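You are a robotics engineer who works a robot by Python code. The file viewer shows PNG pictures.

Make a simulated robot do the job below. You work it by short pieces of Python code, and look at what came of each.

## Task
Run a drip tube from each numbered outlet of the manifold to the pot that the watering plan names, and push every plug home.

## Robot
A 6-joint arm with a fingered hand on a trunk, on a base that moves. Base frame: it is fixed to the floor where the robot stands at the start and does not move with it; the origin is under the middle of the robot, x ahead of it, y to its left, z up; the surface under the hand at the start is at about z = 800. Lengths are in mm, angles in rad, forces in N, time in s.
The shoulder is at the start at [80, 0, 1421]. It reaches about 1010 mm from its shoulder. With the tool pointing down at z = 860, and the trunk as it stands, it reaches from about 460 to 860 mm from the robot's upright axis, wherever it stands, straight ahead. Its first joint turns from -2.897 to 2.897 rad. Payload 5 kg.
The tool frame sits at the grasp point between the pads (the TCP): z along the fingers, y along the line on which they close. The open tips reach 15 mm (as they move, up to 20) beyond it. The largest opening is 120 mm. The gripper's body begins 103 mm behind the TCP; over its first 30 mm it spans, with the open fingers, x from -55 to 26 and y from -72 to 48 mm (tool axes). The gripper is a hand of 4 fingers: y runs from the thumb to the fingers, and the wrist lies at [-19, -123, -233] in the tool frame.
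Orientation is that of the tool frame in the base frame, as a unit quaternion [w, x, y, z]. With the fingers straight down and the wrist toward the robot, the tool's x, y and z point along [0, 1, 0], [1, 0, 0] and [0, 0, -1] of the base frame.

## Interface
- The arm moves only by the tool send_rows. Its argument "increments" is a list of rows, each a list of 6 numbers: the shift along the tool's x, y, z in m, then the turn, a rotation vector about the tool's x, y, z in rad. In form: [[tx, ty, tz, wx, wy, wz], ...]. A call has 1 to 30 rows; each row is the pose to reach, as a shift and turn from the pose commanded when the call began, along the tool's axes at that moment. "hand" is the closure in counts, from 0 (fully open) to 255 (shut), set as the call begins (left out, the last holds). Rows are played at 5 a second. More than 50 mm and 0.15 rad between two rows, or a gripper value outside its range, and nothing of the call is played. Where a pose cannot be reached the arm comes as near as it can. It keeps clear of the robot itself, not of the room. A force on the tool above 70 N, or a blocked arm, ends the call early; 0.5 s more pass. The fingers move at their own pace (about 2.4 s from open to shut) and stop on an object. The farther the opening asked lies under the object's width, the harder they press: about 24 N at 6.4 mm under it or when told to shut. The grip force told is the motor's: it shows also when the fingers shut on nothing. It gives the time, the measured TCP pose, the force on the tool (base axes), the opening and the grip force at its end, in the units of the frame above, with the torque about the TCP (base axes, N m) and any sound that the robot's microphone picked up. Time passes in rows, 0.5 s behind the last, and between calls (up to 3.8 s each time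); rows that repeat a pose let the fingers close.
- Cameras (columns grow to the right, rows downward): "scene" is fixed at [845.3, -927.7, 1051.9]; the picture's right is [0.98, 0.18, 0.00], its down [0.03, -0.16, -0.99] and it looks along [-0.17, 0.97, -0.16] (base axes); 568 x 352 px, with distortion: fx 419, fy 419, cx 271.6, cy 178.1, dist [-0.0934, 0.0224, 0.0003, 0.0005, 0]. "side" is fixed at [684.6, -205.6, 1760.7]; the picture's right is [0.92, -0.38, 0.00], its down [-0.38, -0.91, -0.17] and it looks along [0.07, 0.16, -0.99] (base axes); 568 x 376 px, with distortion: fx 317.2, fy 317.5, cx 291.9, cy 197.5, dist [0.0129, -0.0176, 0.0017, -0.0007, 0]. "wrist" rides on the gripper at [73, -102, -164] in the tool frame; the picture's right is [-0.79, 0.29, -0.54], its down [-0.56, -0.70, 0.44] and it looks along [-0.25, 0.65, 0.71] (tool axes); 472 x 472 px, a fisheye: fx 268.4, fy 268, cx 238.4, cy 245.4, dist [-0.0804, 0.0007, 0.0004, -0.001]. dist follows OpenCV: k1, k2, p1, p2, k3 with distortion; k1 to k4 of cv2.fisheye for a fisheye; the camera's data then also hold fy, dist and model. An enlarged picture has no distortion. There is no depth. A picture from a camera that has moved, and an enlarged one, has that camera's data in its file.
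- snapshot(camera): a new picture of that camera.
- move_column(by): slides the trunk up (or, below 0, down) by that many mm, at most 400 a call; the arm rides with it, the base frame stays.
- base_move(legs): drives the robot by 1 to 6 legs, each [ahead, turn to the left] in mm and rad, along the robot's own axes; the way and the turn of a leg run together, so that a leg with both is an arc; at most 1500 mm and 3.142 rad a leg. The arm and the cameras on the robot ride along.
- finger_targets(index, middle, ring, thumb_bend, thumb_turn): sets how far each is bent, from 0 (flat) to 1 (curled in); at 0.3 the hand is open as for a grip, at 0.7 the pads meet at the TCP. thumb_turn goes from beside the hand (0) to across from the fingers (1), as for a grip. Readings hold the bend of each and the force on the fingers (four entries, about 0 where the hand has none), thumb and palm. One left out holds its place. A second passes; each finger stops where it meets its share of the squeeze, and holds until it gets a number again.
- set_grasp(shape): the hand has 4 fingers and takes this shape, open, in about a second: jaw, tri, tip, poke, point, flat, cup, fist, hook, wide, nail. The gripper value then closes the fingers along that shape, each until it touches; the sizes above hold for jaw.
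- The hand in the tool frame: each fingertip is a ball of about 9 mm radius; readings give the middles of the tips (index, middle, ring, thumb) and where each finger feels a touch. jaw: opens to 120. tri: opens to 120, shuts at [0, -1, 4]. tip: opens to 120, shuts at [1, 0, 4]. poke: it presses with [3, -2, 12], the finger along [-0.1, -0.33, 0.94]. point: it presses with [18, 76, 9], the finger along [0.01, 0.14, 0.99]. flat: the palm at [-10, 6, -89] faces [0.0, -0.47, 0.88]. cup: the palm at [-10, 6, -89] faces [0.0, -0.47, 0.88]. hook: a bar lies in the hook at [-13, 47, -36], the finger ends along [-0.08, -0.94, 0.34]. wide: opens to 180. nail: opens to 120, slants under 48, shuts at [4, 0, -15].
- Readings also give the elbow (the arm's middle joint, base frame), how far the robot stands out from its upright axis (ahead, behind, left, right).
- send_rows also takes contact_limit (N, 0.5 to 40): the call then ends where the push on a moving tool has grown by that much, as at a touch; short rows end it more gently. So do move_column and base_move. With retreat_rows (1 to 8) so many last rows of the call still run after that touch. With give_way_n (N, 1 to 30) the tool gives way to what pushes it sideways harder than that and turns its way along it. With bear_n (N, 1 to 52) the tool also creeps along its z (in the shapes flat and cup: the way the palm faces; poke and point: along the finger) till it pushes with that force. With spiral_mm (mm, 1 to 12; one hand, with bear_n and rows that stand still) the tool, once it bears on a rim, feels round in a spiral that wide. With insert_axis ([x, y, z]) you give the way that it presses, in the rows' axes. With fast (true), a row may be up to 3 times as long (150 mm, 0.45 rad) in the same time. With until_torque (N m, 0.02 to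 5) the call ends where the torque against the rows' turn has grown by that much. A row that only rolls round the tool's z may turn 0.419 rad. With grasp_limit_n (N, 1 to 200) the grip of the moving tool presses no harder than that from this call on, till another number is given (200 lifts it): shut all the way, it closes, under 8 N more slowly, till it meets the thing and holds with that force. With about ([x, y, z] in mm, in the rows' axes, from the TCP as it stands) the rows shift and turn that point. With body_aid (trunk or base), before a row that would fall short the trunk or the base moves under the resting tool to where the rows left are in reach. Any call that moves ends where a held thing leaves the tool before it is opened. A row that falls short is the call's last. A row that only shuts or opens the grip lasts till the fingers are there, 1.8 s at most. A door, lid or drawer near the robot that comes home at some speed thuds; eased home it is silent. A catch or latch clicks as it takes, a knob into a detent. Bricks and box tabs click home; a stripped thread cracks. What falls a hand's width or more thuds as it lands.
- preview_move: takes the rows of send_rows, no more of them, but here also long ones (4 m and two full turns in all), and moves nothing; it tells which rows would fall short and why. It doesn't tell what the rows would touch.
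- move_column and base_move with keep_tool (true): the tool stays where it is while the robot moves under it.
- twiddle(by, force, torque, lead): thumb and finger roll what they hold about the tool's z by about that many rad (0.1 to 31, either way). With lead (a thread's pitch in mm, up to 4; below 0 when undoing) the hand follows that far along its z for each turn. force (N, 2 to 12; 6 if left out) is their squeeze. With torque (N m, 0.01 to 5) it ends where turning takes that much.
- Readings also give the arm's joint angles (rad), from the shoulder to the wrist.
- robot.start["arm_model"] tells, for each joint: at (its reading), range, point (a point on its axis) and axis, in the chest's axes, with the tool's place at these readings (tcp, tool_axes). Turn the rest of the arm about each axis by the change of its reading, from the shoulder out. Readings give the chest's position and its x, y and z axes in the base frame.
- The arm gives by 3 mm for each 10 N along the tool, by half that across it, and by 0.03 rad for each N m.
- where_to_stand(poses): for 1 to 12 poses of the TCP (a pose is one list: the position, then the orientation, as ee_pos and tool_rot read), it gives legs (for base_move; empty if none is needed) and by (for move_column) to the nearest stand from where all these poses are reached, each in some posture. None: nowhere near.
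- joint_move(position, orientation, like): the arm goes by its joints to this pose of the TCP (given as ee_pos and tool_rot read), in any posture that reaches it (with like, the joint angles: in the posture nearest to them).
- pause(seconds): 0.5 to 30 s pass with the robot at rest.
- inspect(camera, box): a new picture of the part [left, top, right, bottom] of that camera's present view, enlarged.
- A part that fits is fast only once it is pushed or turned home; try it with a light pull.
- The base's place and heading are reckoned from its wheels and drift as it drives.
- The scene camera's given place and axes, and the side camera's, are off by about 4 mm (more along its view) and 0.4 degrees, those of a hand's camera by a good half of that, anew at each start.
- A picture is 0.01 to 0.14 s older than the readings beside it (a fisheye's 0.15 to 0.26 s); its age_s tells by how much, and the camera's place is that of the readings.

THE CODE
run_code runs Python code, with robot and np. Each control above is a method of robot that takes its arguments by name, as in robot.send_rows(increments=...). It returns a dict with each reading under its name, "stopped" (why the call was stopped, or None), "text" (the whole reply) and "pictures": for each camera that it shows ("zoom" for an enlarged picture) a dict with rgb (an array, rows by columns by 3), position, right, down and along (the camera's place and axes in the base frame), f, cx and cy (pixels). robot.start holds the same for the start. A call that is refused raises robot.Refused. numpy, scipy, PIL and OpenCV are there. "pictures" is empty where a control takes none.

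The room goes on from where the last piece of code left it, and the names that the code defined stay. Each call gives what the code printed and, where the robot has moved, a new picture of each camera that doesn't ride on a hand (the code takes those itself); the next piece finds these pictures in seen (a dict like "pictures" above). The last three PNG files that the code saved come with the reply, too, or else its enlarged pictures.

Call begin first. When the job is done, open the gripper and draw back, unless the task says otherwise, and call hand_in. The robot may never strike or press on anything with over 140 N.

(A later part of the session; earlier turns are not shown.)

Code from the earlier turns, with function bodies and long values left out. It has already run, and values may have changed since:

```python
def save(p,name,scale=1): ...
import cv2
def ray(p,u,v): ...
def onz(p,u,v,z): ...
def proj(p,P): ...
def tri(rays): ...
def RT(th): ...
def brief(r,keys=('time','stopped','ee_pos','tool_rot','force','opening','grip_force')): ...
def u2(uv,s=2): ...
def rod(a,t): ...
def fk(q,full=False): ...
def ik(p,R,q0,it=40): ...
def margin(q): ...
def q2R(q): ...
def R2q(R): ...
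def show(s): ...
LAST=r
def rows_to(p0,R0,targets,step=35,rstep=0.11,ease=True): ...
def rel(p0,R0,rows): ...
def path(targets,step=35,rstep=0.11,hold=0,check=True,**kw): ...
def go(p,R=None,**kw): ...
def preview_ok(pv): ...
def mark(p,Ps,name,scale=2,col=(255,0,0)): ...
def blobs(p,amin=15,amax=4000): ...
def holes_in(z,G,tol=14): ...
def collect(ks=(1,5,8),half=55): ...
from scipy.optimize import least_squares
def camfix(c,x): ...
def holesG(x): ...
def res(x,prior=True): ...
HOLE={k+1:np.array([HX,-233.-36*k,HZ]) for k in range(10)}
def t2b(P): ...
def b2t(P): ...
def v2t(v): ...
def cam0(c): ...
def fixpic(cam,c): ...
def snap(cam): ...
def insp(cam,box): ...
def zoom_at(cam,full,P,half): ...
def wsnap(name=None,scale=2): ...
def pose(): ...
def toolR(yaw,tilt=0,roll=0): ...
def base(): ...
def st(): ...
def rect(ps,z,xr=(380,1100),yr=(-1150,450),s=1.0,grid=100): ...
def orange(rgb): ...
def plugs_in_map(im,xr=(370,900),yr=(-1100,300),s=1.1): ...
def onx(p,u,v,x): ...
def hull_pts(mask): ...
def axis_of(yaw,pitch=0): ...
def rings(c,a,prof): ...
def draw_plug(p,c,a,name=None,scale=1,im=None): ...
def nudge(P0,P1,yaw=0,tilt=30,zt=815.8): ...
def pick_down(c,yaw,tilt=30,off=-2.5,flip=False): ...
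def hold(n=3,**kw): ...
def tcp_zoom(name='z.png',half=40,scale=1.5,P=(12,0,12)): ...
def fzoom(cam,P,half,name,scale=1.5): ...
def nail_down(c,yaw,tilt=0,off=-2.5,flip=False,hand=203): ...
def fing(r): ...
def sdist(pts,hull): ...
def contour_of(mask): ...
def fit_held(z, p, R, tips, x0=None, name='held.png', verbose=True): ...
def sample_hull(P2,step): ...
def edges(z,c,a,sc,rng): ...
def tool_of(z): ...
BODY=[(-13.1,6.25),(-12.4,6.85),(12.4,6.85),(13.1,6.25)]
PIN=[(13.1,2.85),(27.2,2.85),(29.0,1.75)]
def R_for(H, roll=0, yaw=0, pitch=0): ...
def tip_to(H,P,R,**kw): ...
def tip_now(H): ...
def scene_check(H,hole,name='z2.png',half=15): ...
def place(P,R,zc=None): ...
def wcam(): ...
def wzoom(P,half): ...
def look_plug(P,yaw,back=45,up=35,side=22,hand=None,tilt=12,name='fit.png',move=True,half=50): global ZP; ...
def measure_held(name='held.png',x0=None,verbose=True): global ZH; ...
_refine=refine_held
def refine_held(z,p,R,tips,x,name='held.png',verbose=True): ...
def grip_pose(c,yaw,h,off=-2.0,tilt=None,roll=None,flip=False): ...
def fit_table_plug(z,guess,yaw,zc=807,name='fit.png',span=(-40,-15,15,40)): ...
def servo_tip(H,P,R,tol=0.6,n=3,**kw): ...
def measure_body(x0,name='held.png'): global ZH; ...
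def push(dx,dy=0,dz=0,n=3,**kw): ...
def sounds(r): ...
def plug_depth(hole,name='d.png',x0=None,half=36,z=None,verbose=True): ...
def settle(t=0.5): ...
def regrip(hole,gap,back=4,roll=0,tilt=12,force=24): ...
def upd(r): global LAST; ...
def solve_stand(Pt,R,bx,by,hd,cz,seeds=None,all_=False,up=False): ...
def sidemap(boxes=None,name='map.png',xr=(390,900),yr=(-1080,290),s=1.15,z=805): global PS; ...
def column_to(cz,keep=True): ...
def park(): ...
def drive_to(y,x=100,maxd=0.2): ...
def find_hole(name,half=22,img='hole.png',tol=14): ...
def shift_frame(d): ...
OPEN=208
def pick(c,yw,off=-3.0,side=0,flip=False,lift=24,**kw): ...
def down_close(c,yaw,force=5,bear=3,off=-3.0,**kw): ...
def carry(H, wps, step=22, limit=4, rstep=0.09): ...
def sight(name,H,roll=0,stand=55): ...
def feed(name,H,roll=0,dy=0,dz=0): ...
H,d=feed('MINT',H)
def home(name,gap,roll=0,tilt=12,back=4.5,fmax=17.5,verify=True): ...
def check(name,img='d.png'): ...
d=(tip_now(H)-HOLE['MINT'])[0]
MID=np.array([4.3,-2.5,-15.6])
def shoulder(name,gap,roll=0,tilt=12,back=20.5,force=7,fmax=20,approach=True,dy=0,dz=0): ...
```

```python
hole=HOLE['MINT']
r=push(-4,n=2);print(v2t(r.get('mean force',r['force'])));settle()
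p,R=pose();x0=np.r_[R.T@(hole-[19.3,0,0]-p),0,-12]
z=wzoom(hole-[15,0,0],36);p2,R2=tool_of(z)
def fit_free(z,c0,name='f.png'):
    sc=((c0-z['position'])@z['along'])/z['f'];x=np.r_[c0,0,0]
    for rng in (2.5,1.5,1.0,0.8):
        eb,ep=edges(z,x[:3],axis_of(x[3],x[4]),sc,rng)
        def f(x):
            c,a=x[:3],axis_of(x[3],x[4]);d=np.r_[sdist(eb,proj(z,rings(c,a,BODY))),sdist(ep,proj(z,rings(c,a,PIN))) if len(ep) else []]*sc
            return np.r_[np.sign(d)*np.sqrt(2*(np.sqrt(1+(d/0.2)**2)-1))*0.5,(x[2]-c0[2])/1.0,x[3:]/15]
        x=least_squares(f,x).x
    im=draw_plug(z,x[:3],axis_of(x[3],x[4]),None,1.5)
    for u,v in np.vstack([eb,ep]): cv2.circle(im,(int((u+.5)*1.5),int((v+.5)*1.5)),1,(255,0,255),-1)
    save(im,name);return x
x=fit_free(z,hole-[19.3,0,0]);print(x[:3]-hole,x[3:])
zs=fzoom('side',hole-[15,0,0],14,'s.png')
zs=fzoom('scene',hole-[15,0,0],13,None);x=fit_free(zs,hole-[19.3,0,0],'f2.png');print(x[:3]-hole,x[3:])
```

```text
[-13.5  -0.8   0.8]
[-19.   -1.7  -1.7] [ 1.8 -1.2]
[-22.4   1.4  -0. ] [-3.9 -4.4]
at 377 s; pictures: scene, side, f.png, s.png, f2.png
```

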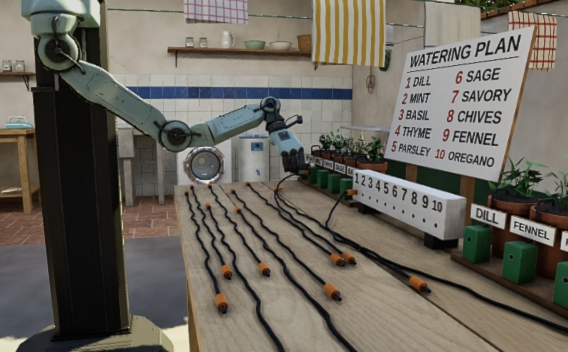

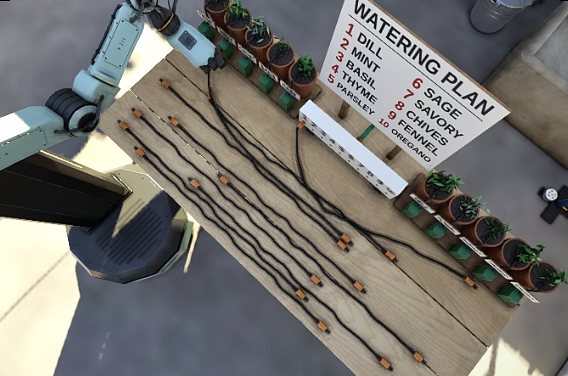

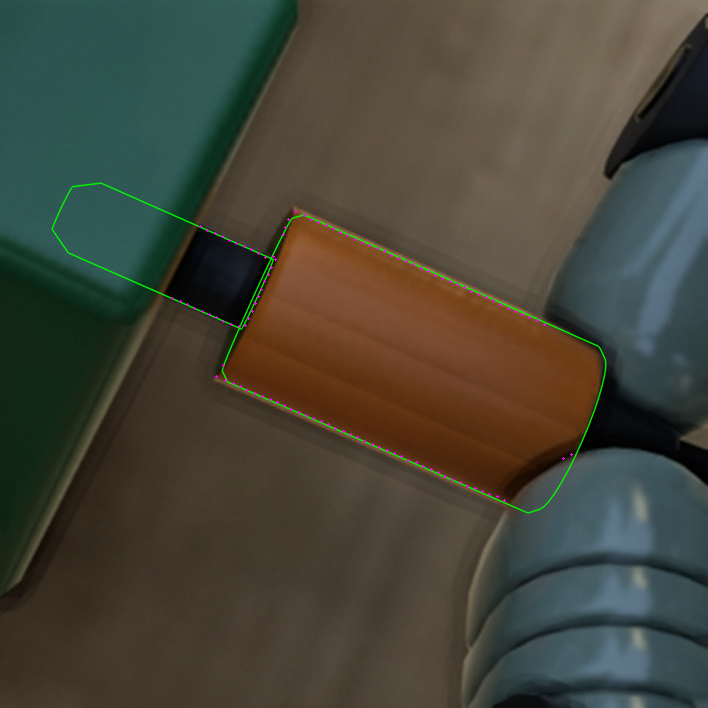

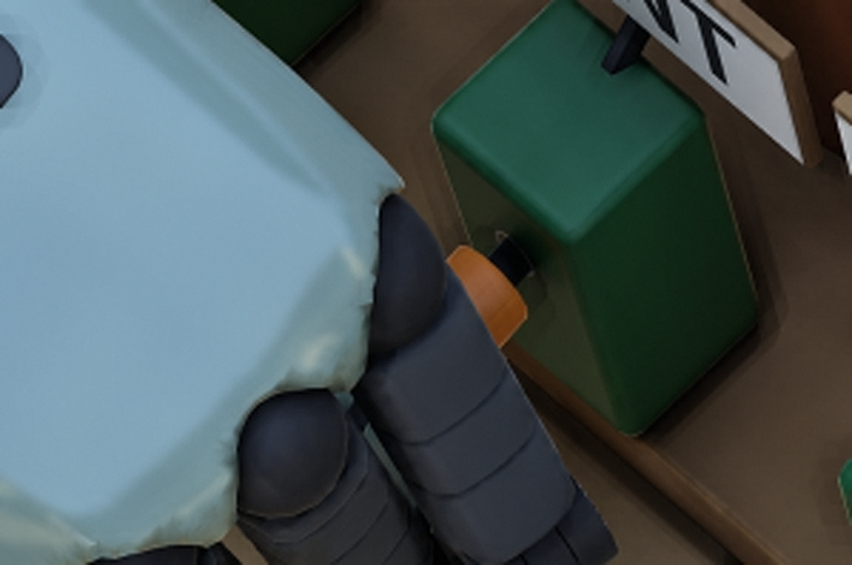

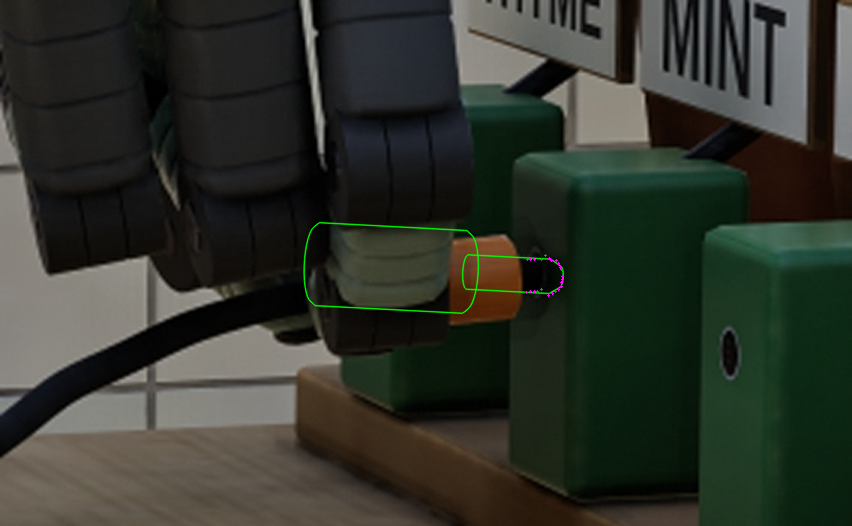

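```python
x0=pose()[0].copy()
def FF(r): return v2t(r.get('mean force',r['force']))
for d in [(0,1.5,0),(0,-1.5,1.5),(0,-1.5,-1.5),(0,1.5,-1.5),(0,0,1.5)]:
    r=push(*d,n=2);print(d,pose()[0]-x0,'F',FF(r))
zs=fzoom('scene',hole-[15,0,0],13,'d2.png')
```

```text
(0, 1.5, 0) [0.  0.5 0. ] F [-13.1  -2.2   0.9]
(0, -1.5, 1.5) [ 0.4 -0.4  0.4] F [-12.   -0.8  -0.2]
(0, -1.5, -1.5) [-0.1 -1.7  1.2] F [-11.2   1.6   0.2]
(0, 1.5, -1.5) [-0.2 -1.3 -1.2] F [-10.4  -0.6   1.6]
(0, 0, 1.5) [ 0.  -1.3 -1. ] F [-12.1  -0.    1. ]
at 381 s; pictures: scene, side, d2.png
```

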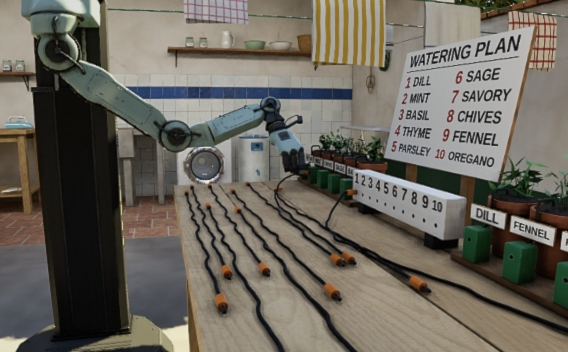

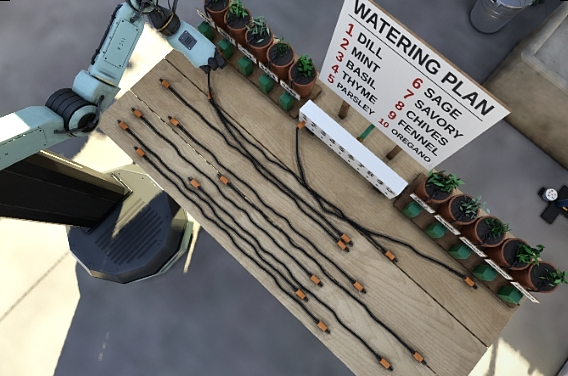

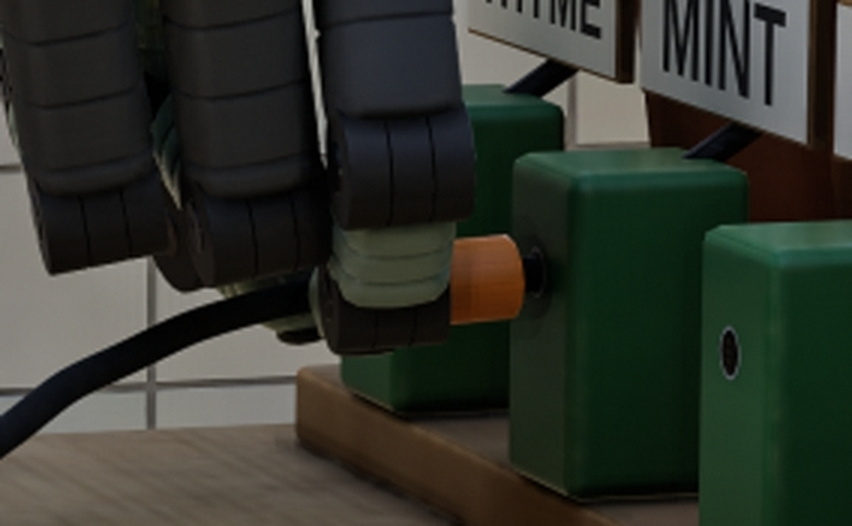

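```python
x0=pose()[0].copy()
for i in range(10):
    r=push(1.6,n=2);print(pose()[0]-x0,'F',FF(r),r['opening'],r['fingertips'][0],r['fingertips'][3])
    if -FF(r)[0]>30: break
zs=fzoom('scene',hole-[15,0,0],13,'d2.png')
r=push(-6,n=3);print(FF(r))
z=tcp_zoom('z1.png',P=(20,0,-10))
```

```text
[ 0.2 -0.1  0.1] F [-15.2  -1.1   0.6] 3.6 [5.0, 10.2, -14.4] [1.9, -11.0, -17.0]
[1.2 0.3 0.2] F [-17.3   0.    0.5] 3.6 [5.0, 10.2, -14.4] [0.9, -11.9, -16.7]
[1.7 0.5 0.2] F [-20.2  -0.5   0.8] 3.7 [5.0, 10.2, -14.4] [0.9, -11.9, -16.7]
[ 3.9 -0.6  1.3] F [-19.9  -1.5   1.4] 4.5 [4.6, 11.8, -14.6] [-0.2, -12.1, -16.0]
  >> heard: snap
[7.7 1.  2.4] F [-11.   -0.9   0.9] 4.5 [5.0, 12.1, -13.9] [0.3, -12.5, -17.1]
[8.3 1.1 2.5] F [-15.2  -0.1   1.1] 4.5 [5.0, 12.1, -13.9] [-1.3, -13.9, -17.0]
[10.1  0.3  2.4] F [-16.1  -0.5   2.7] 4.5 [5.0, 12.1, -13.9] [-1.3, -13.9, -17.0]
[10.9  1.5  1.5] F [-17.6   0.6   3.1] 4.6 [5.0, 12.1, -13.9] [-2.1, -12.8, -17.9]
[12.4  1.8  1.5] F [-19.3   0.4   2.9] 4.7 [5.0, 12.1, -13.9] [-2.7, -13.2, -17.0]
[12.   1.6  2.4] F [-19.6   0.8   2.5] 4.7 [5.0, 12.1, -13.9] [-2.7, -13.2, -17.0]
[-9.5 -0.7  2.5]
at 392 s; pictures: scene, side, d2.png, z1.png
```

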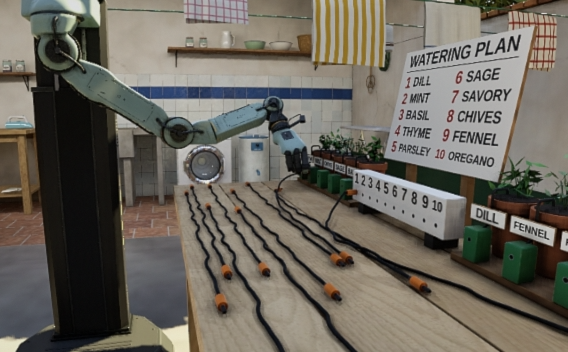

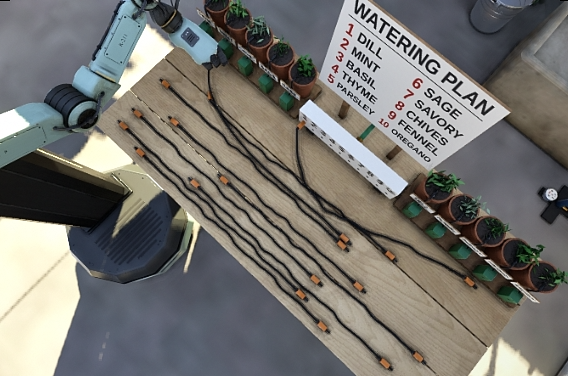

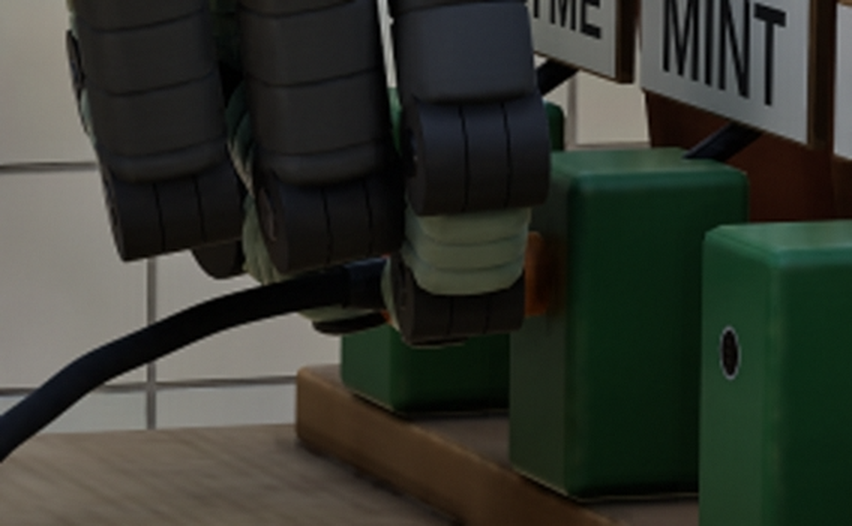

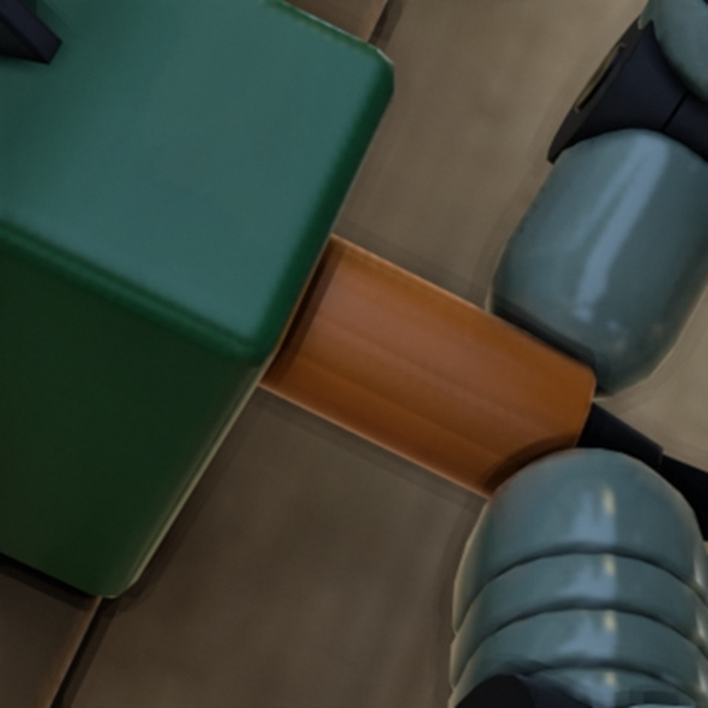

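```python
def release():
    F=FF(LAST)
    if F[0]<-3: r=push(max(F[0]*0.42,-11),n=3)
    r=hold(3,hand=OPEN)
    p,R=pose();go(p+[-2,0,0]-R[:,2]*3,R,step=4);p,R=pose();go(p-R[:,2]*26,R,step=9)
release();check('MINT');DONE=['1','MINT']
column_to(1280)
path([(np.array([700,60,900.]),toolR(20,20)),(np.array([560,-120,900.]),toolR(20,15))],step=45)
park();sidemap();
```

```text
gap 0.5 [ 0.4 -0.1  0.8  1.6]
[(832, -906, 91, 313), (728, 64, 50, 148), (733, -688, 90, 278), (679, -556, 88, 275), (660, 196, 88, 328), (659, -563, 90, 266), (603, -677, 90, 269), (589, 81, 88, 296), (572, -924, 92, 291), (562, -168, 92, 291), (532, -572, 87, 272), (529, 187, 93, 330), (496, -865, 88, 282), (494, -110, 91, 305), (471, 190, 90, 328), (473, -569, 90, 265), (450, -673, 89, 258), (448, 85, 89, 316)]
at 404 s; pictures: scene, side, d.png, map.png
```

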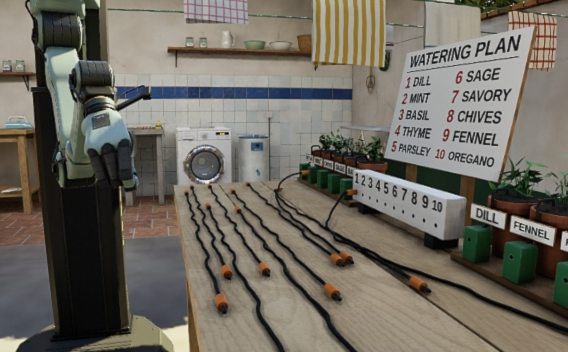

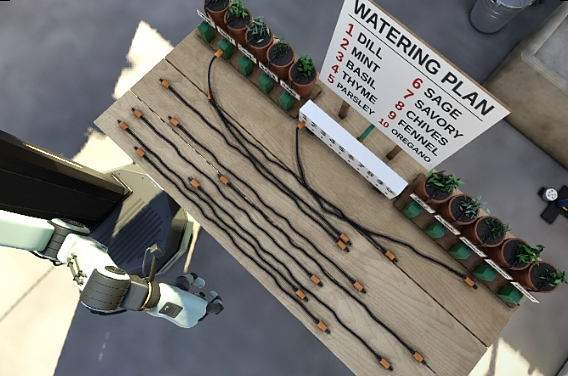

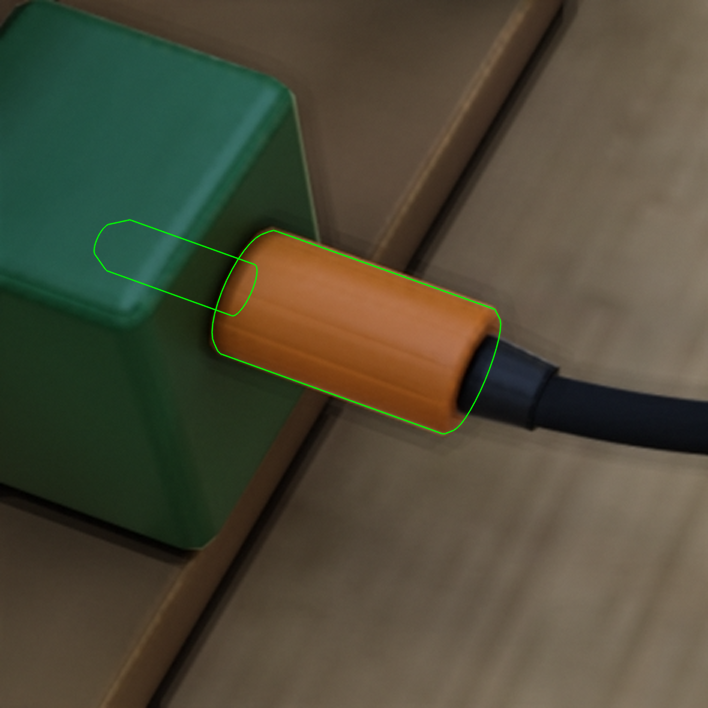

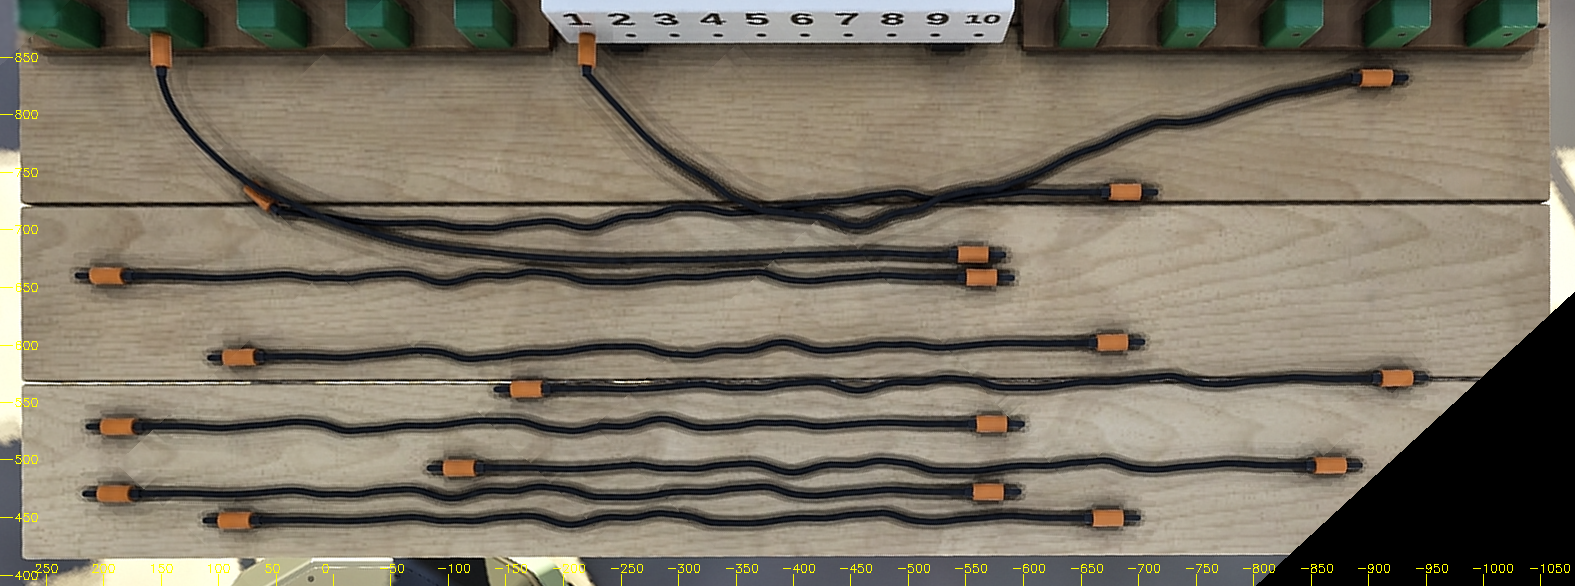

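```python
MID=np.array([4.2,-0.7,-15.3])
def heard(r): return 'snap' in str(r.get('heard',''))
def shoulder(name,gap,roll=0,tilt=12,back=20.5,force=12,fmax=30,approach=False,dy=0,dz=0,quiet=False):
    hole=HOLE[name]+[0,dy,dz];R=toolR(0,tilt,roll)
    t=hole+[-gap-13.1-back,0,0]-R@MID
    if approach: go(t-R[:,2]*24,R,step=15,rstep=0.09,hand=OPEN)
    else: hold(3,hand=OPEN)
    go(t,R,step=4,rstep=0.05,contact_limit=4)
    if np.linalg.norm(pose()[0]-t)>0.9: go(t,R,step=3,contact_limit=4)
    r=hold(7,hand=255,grasp_limit_n=force);x0=pose()[0][0];print('  regrip open',r['opening'],'at',pose()[0]-t,'F',FF(r))
    snap_=heard(r);log=[]
    for i in range(24):
        F=FF(r);dx=pose()[0][0]-x0
        if -F[0]>(15 if snap_ else fmax) or dx>gap+13: break
        lat=np.clip(np.where(np.abs(F[1:])>0.7,F[1:]*0.5,0),-1,1)
        r=push(2.0,lat[0],lat[1],n=2);snap_|=heard(r);log.append('%.1f:%.0f%s'%(pose()[0][0]-x0,-FF(r)[0],'*' if heard(r) else ''))
    print('  push',' '.join(log),'lat',FF(r)[1:],'snap',snap_)
    return snap_
def feed(name,H,roll=0,dy=0,dz=0):
    hole=HOLE[name]+[0,dy,dz]
    R=R_for(H,roll);tip_to(H,hole-[14,0,0],R,step=12,rstep=0.07,contact_limit=4)
    H=measure_held('h0.png',x0=H['x']);R=R_for(H,roll)
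    e=servo_tip(H,hole-[4,0,0],R,step=5,rstep=0.05,contact_limit=4);print('  at -4: err',e)
    r=push(11-(tip_now(H)-hole)[0],n=14,contact_limit=3.5);d=tip_now(H)-hole;print('  fed: depth',d,'F',FF(r),'stopped' if r['stopped'] else '')
    return H,d[0]
drive_to(380);column_to(1255)
path([(np.array([560,60,890.]),toolR(40,12)),(np.array([630,130,870.]),toolR(85,12))],step=45,rstep=0.13)
c,yw,e=look_plug([660,196],89,hand=OPEN);print(c,yw,e);st()
P=find_hole('THYME',half=20);shift_frame(P-HOLE['THYME']);c=c-(P-HOLE['THYME'])
pick(c,yw);H=measure_held('h0.png');st()
```

```text
base [ 97.8 380.8 -89.8]
[659.8 196.9 807. ] 90.20045582758287 0.10119166027995444
t 412 tcp [636.9 150.7 841.1] yaw 88.8 tilt 12.0 F [0.3 0.5 0.7] open 22.8 gf 0.0 q [-1.09, 0.35, 1.89, 0.43, -1.69, -0.21] base 98 381 -89.8 cz 1256.7
  hole THYME [-0.  -1.2  0. ] size 7.4 ray [0.88, 0.06, -0.47]
  down: pinch height 809.3 [None, None, None, [-2.8, -23.3, -7.5]]
  ff [3.6, 0.0, 0.1, 0.1, 3.5, 0.0] tips [5.6, 10.9, -13.6] [2.5, -16.3, -17.5] touch [[5.2, 5.4, -14.7], None, None, [2.9, -9.1, -14.7]]
  opening 8.4
  t 420.8 held c [  5.5  -2.5 -11.7] yaw -3.9 pitch -9.5 tip [34.1 -4.5 -6.9] n 56 71 err 0.07 tips [5.6, 10.9, -13.6] [2.5, -16.3, -17.5]
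t 421 tcp [660.9 194.4 816.5] yaw 90.4 tilt 9.9 F [ 0.1 -0.6  0.5] open 8.4 gf 5.1 q [-1.2, 0.29, 1.88, 0.37, -1.54, -0.21] base 98 382 -89.8 cz 1256.7
at 421 s; pictures: scene, side, fit.png, hole.png, h0.png
```

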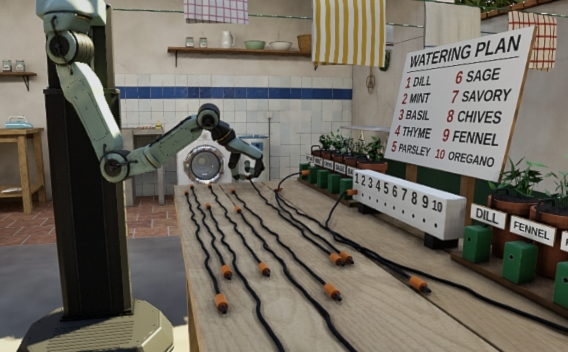

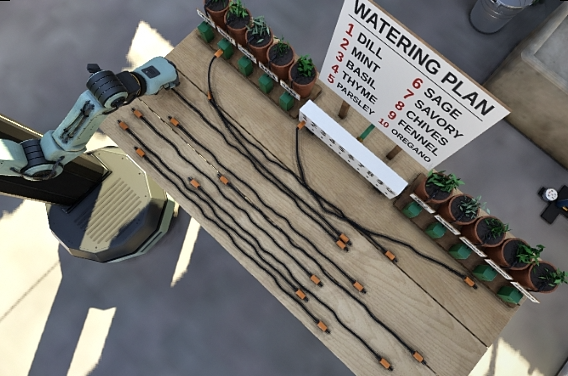

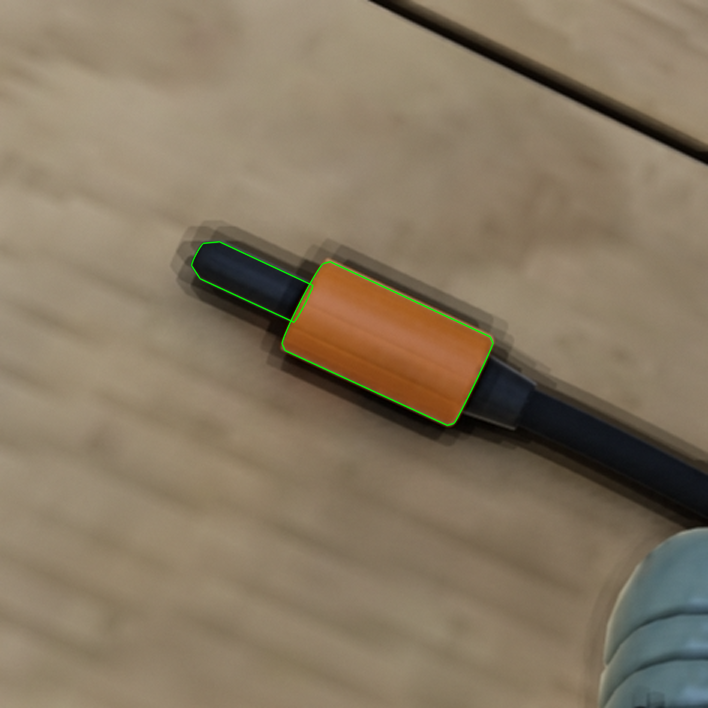

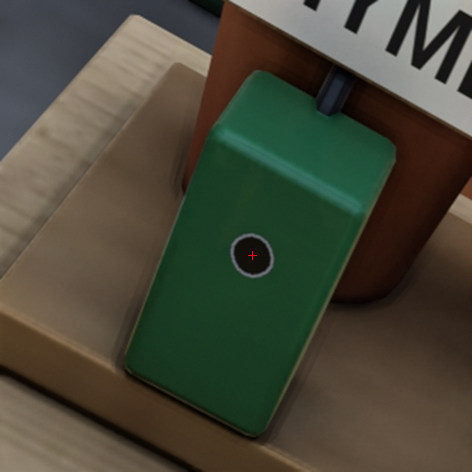

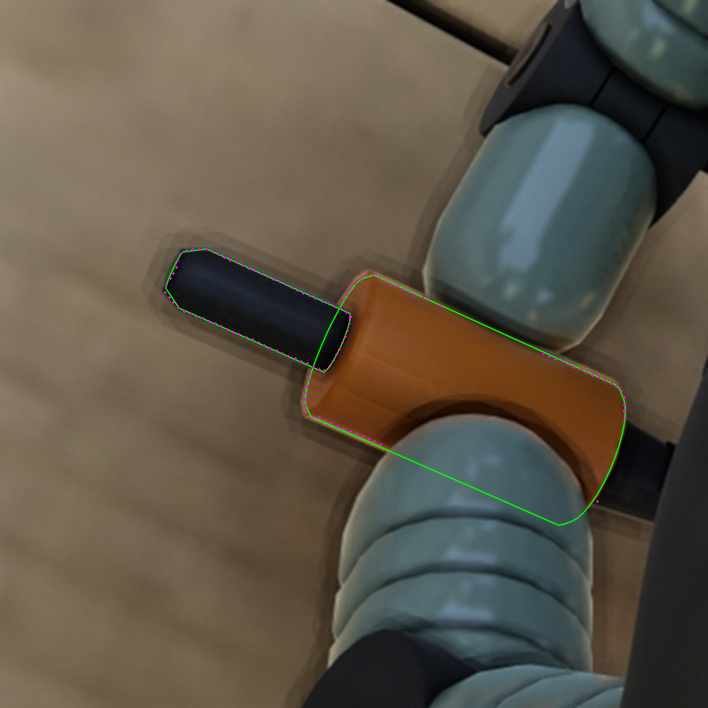

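```python
carry(H,[(690,235,840,60),(735,235,845,25),(765,215,850,0)],limit=None);st()
H=sight('THYME',H)
H,d=feed('THYME',H);z=tcp_zoom('z1.png',P=(20,0,-10));st()
```

```text
t 425 tcp [760.6 212.6 837.6] yaw -4.0 tilt 9.6 F [ 1.  -0.8 -0.4] open 7.0 gf 2.9 q [-1.63, 0.68, 1.31, -0.69, -1.84, 1.52] base 98 382 -89.8 cz 1256.7
  hole THYME [-1.1 -0.9  0. ] size 7.1 ray [0.34, -0.47, -0.81]
  t 427.1 held c [  6.1  -3.4 -10. ] yaw -9.4 pitch -4.5 tip [34.6 -8.2 -7.7] n 58 71 err 0.07 tips [4.8, 11.0, -13.7] [2.8, -15.9, -16.5]
  t 430.6 held c [ 6.2 -3.5 -9.4] yaw -8.4 pitch -3.0 tip [34.8 -7.8 -7.9] n 61 71 err 0.08 tips [4.8, 11.0, -13.7] [2.8, -15.9, -16.5]
  at -4: err [ 0.2  1.1 -0. ]
  fed: depth [11.8 -0.6 -0.5] F [-0.3 -0.8  0.1] 
t 438 tcp [830.7 211.5 840.1] yaw -8.2 tilt 2.9 F [0.6 0.1 0.5] open 7.0 gf 2.5 q [-1.62, 1.07, 0.55, -0.65, -1.69, 1.73] base 99 383 -89.8 cz 1256.7
at 438 s; pictures: scene, side, hole.png, h0.png, z1.png
```

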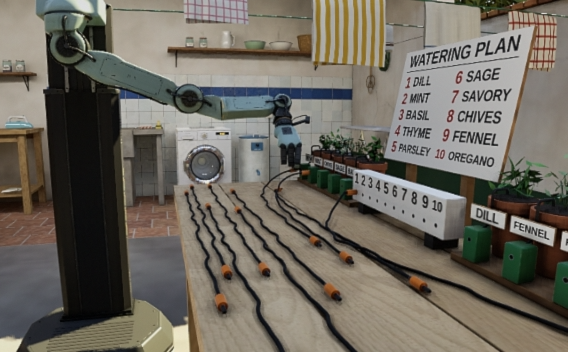

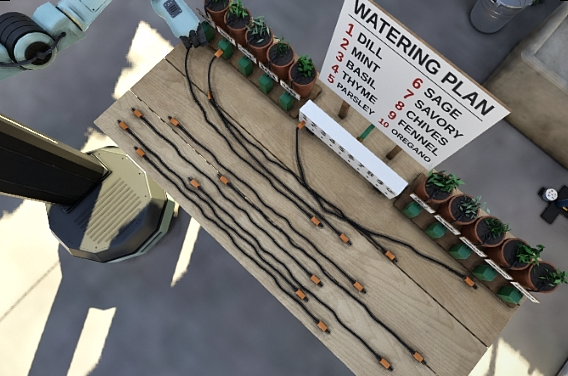

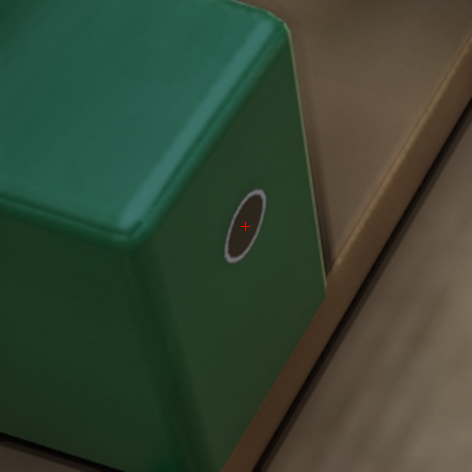

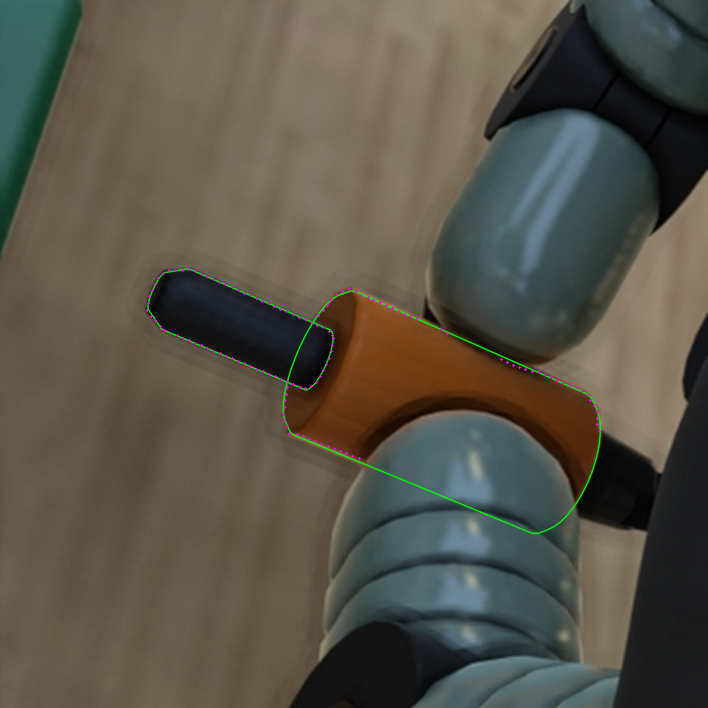

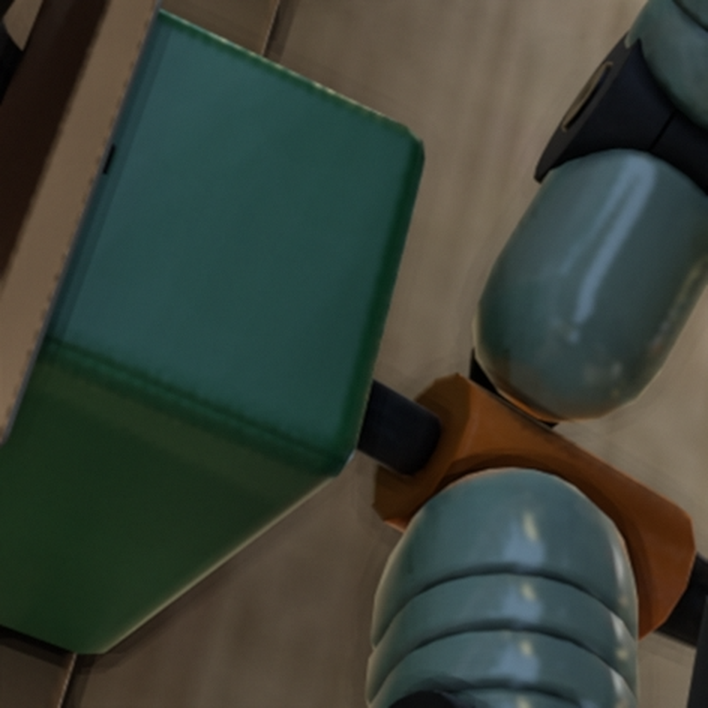

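```python
hole=HOLE['THYME']
def measure_body(x0,name='held.png',hole=None):
    p,R=pose();z=wzoom(p+R@np.array([16,-2,-11.]),42);p2,R2=tool_of(z)
    global ZH;ZH=z
    try: x0=fit_held(z,p2,R2,LAST['fingertips'],x0,None,False)['x']
    except Exception as e: print(e)
    H=_refine(z,p2,R2,LAST['fingertips'],x0,name,False);H=_refine(z,p2,R2,LAST['fingertips'],H['x'],name,False)
    print('  held c',H['c'],'yaw %.1f pitch %.1f'%tuple(H['x'][3:]),'n',len(H['eb']),len(H['ep']),'world tip-hole',p2+R2@H['tip']-hole,'axis',np.round(R2@H['a'],2).tolist())
    return H
H1=measure_body(H['x']+[-4,0,0,0,10],'h0.png',hole);fing(LAST)
zs=scene_check(H1,hole,half=13)
```

```text
held c [-0.  -3.5 -7.6] yaw -5.7 pitch 5.5 n 59 31 world tip-hole [ 4.3 -0.3  2. ] axis [0.99, -0.04, 0.14]
  ff [2.4, 0.1, 0.1, 0.0, 2.0, 0.1] tips [4.8, 11.0, -13.7] [2.8, -15.9, -16.5] touch [[0.8, 4.9, -7.5], None, None, [1.6, -9.4, -7.7]]
at 438 s; pictures: h0.png, z2.png
```

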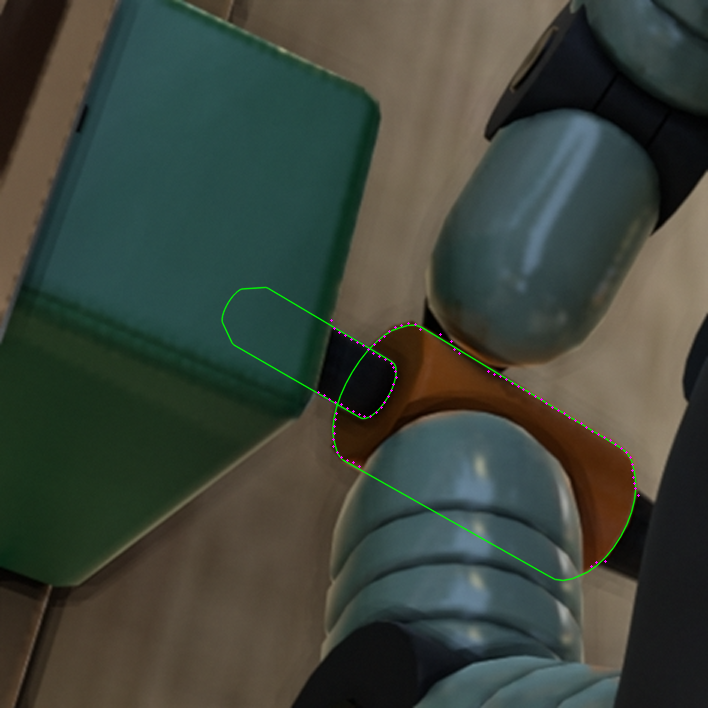

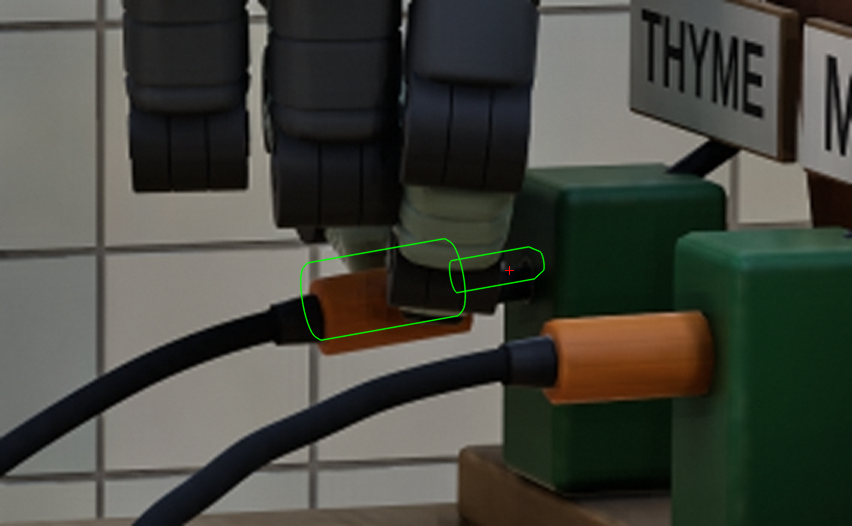

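```python
r=push(2,0,3,n=3);print(FF(r),r['grip_force'])
H1=measure_body(H1['x'],'h0.png',hole)
r=hold(2,hand=215);print(r['opening'])
zs=scene_check(H1,hole,half=13)
z=wzoom(hole-[20,0,0],40);g=plug_depth(hole,z=z)
```

```text
[-0.9 -0.3 -0.7] 3.1
  held c [-1.1 -3.7 -6.9] yaw -6.8 pitch 3.1 n 57 32 world tip-hole [5.5 0.8 2.9] axis [0.99, -0.02, 0.1]
20.3
gap 8.4 [-0.  -0.  -0.6  1.1]
at 441 s; pictures: scene, side, h0.png, z2.png, d.png
```

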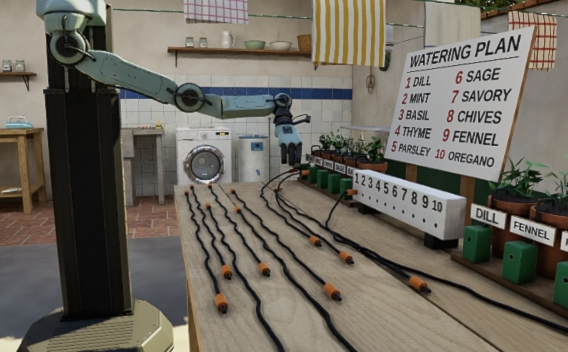

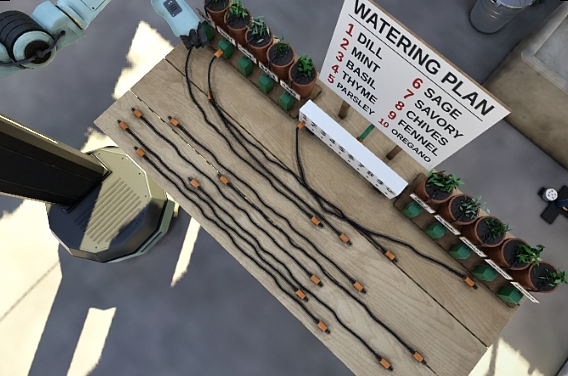

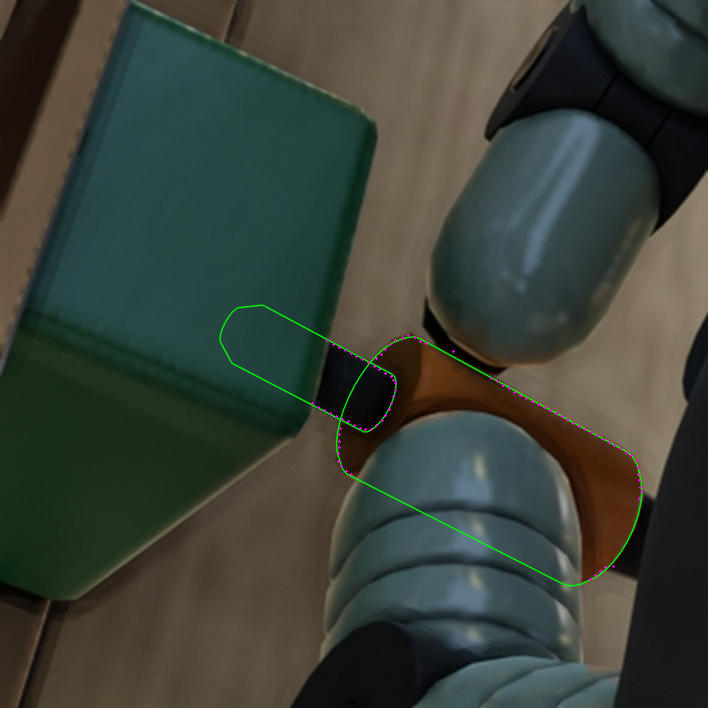

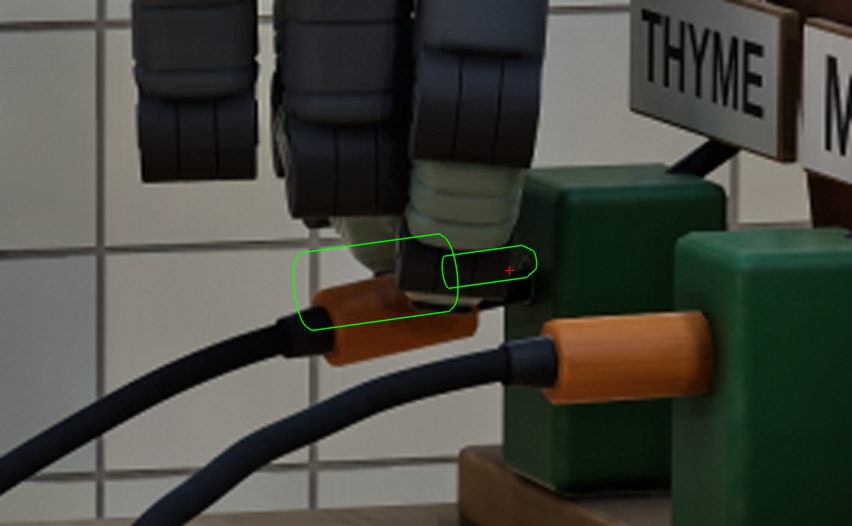

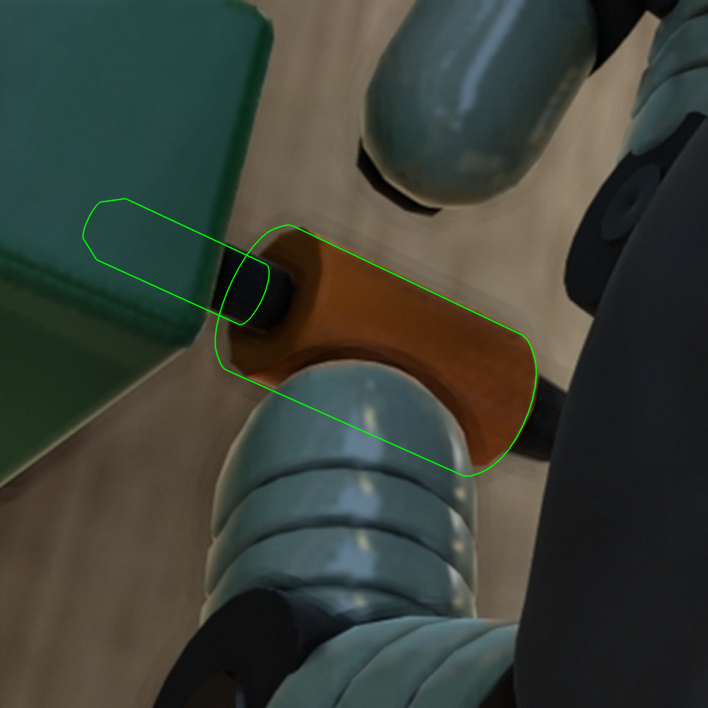

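```python
BMID=np.array([4.3,-2.3,-15.6])
R=toolR(0,12);t=hole+[-24.5,0,-6.3]-R@BMID
go(t,R,step=3,rstep=0.05,hand=OPEN);go(t,R)
r=hold(6,hand=255,grasp_limit_n=10);print(FF(r),r['opening']);fing(r)
r=push(0.5,0,6,n=4);print(FF(r))
for i in range(4):
    F=FF(r);lat=np.clip(np.where(np.abs(F[1:])>0.7,F[1:]*0.5,0),-1,1)
    r=push(2,lat[0],lat[1],n=2);print(pose()[0]-t,FF(r))
    if -FF(r)[0]>5.5: break
zs=fzoom('scene',hole-[15,0,0],13,'z2.png')
r=hold(2,hand=OPEN);settle()
g=plug_depth(hole)
```

```text
[-0.4 -0.7  0. ] 7.7
  ff [8.1, 0.0, 0.0, 0.0, 7.4, 0.0] tips [4.9, 11.7, -14.1] [3.4, -15.4, -16.7] touch [[5.0, 6.0, -16.1], None, None, [3.7, -7.7, -17.7]]
[-1.5 -0.9 -1.9]
[ 2.3 -0.3  4.8] [-3.4 -1.  -1.4]
[ 3.  -2.3  3.6] [-3.8 -0.9 -1.5]
[ 5.9 -2.4  1.7] [-4.4 -0.3 -1. ]
[ 5.7 -0.5  2.8] [-5.7  0.3 -1. ]
gap 5.4 [-1.2 -0.5  1.9 -0.7]
at 453 s; pictures: scene, side, z2.png, d.png
```

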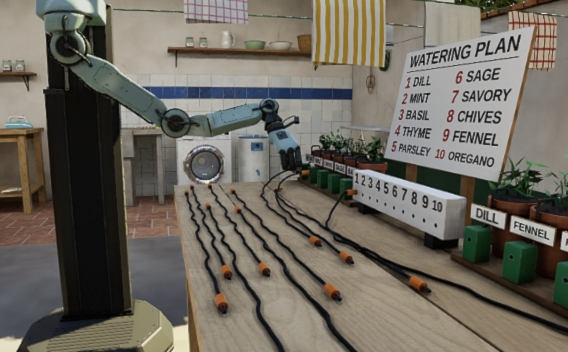

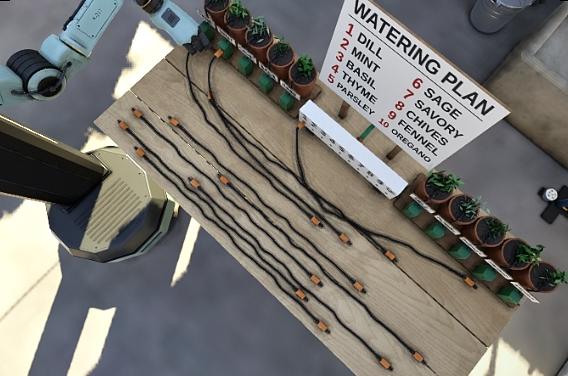

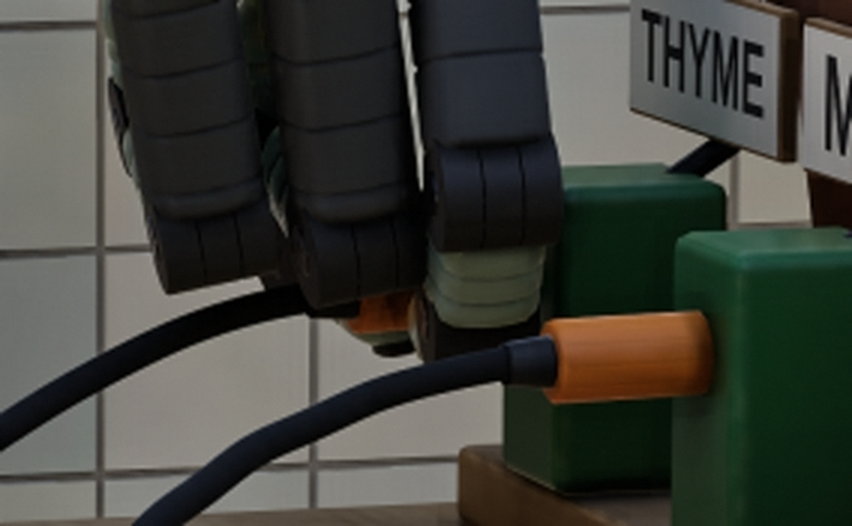

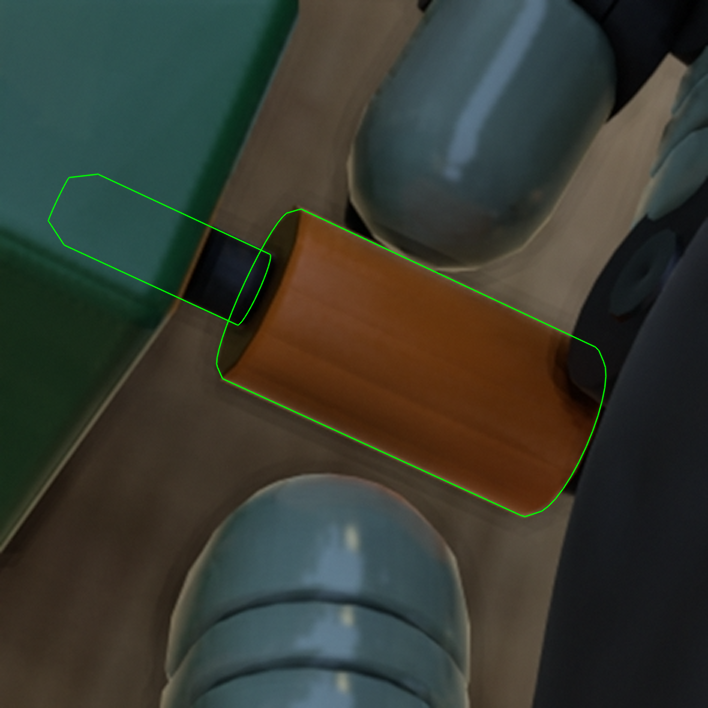

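```python
p,R=pose();go(p+[0,0,2],R)
ok=shoulder('THYME',5.4,tilt=6)
release();check('THYME');st()
```

```text
regrip open 3.9 at [-0.5 -0.4  0.1] F [-0.4 -0.4  0.1]
  >> heard: snap
  push 1.3:4 1.4:7 3.1:12 2.7:15 3.9:17 5.0:22 5.6:26 5.4:28 12.6:15* 13.1:18 lat [-0.2  0.3] snap True
gap -0.2 [-0.1  0.1  1.9  0.9]
t 475 tcp [775.9 214.7 882.3] yaw 0.1 tilt 24.8 F [0.  0.5 0.5] open 22.3 gf 0.0 q [-1.63, 0.57, 1.57, -0.68, -1.72, 1.53] base 99 383 -89.8 cz 1256.2
at 475 s; pictures: scene, side, d.png
```

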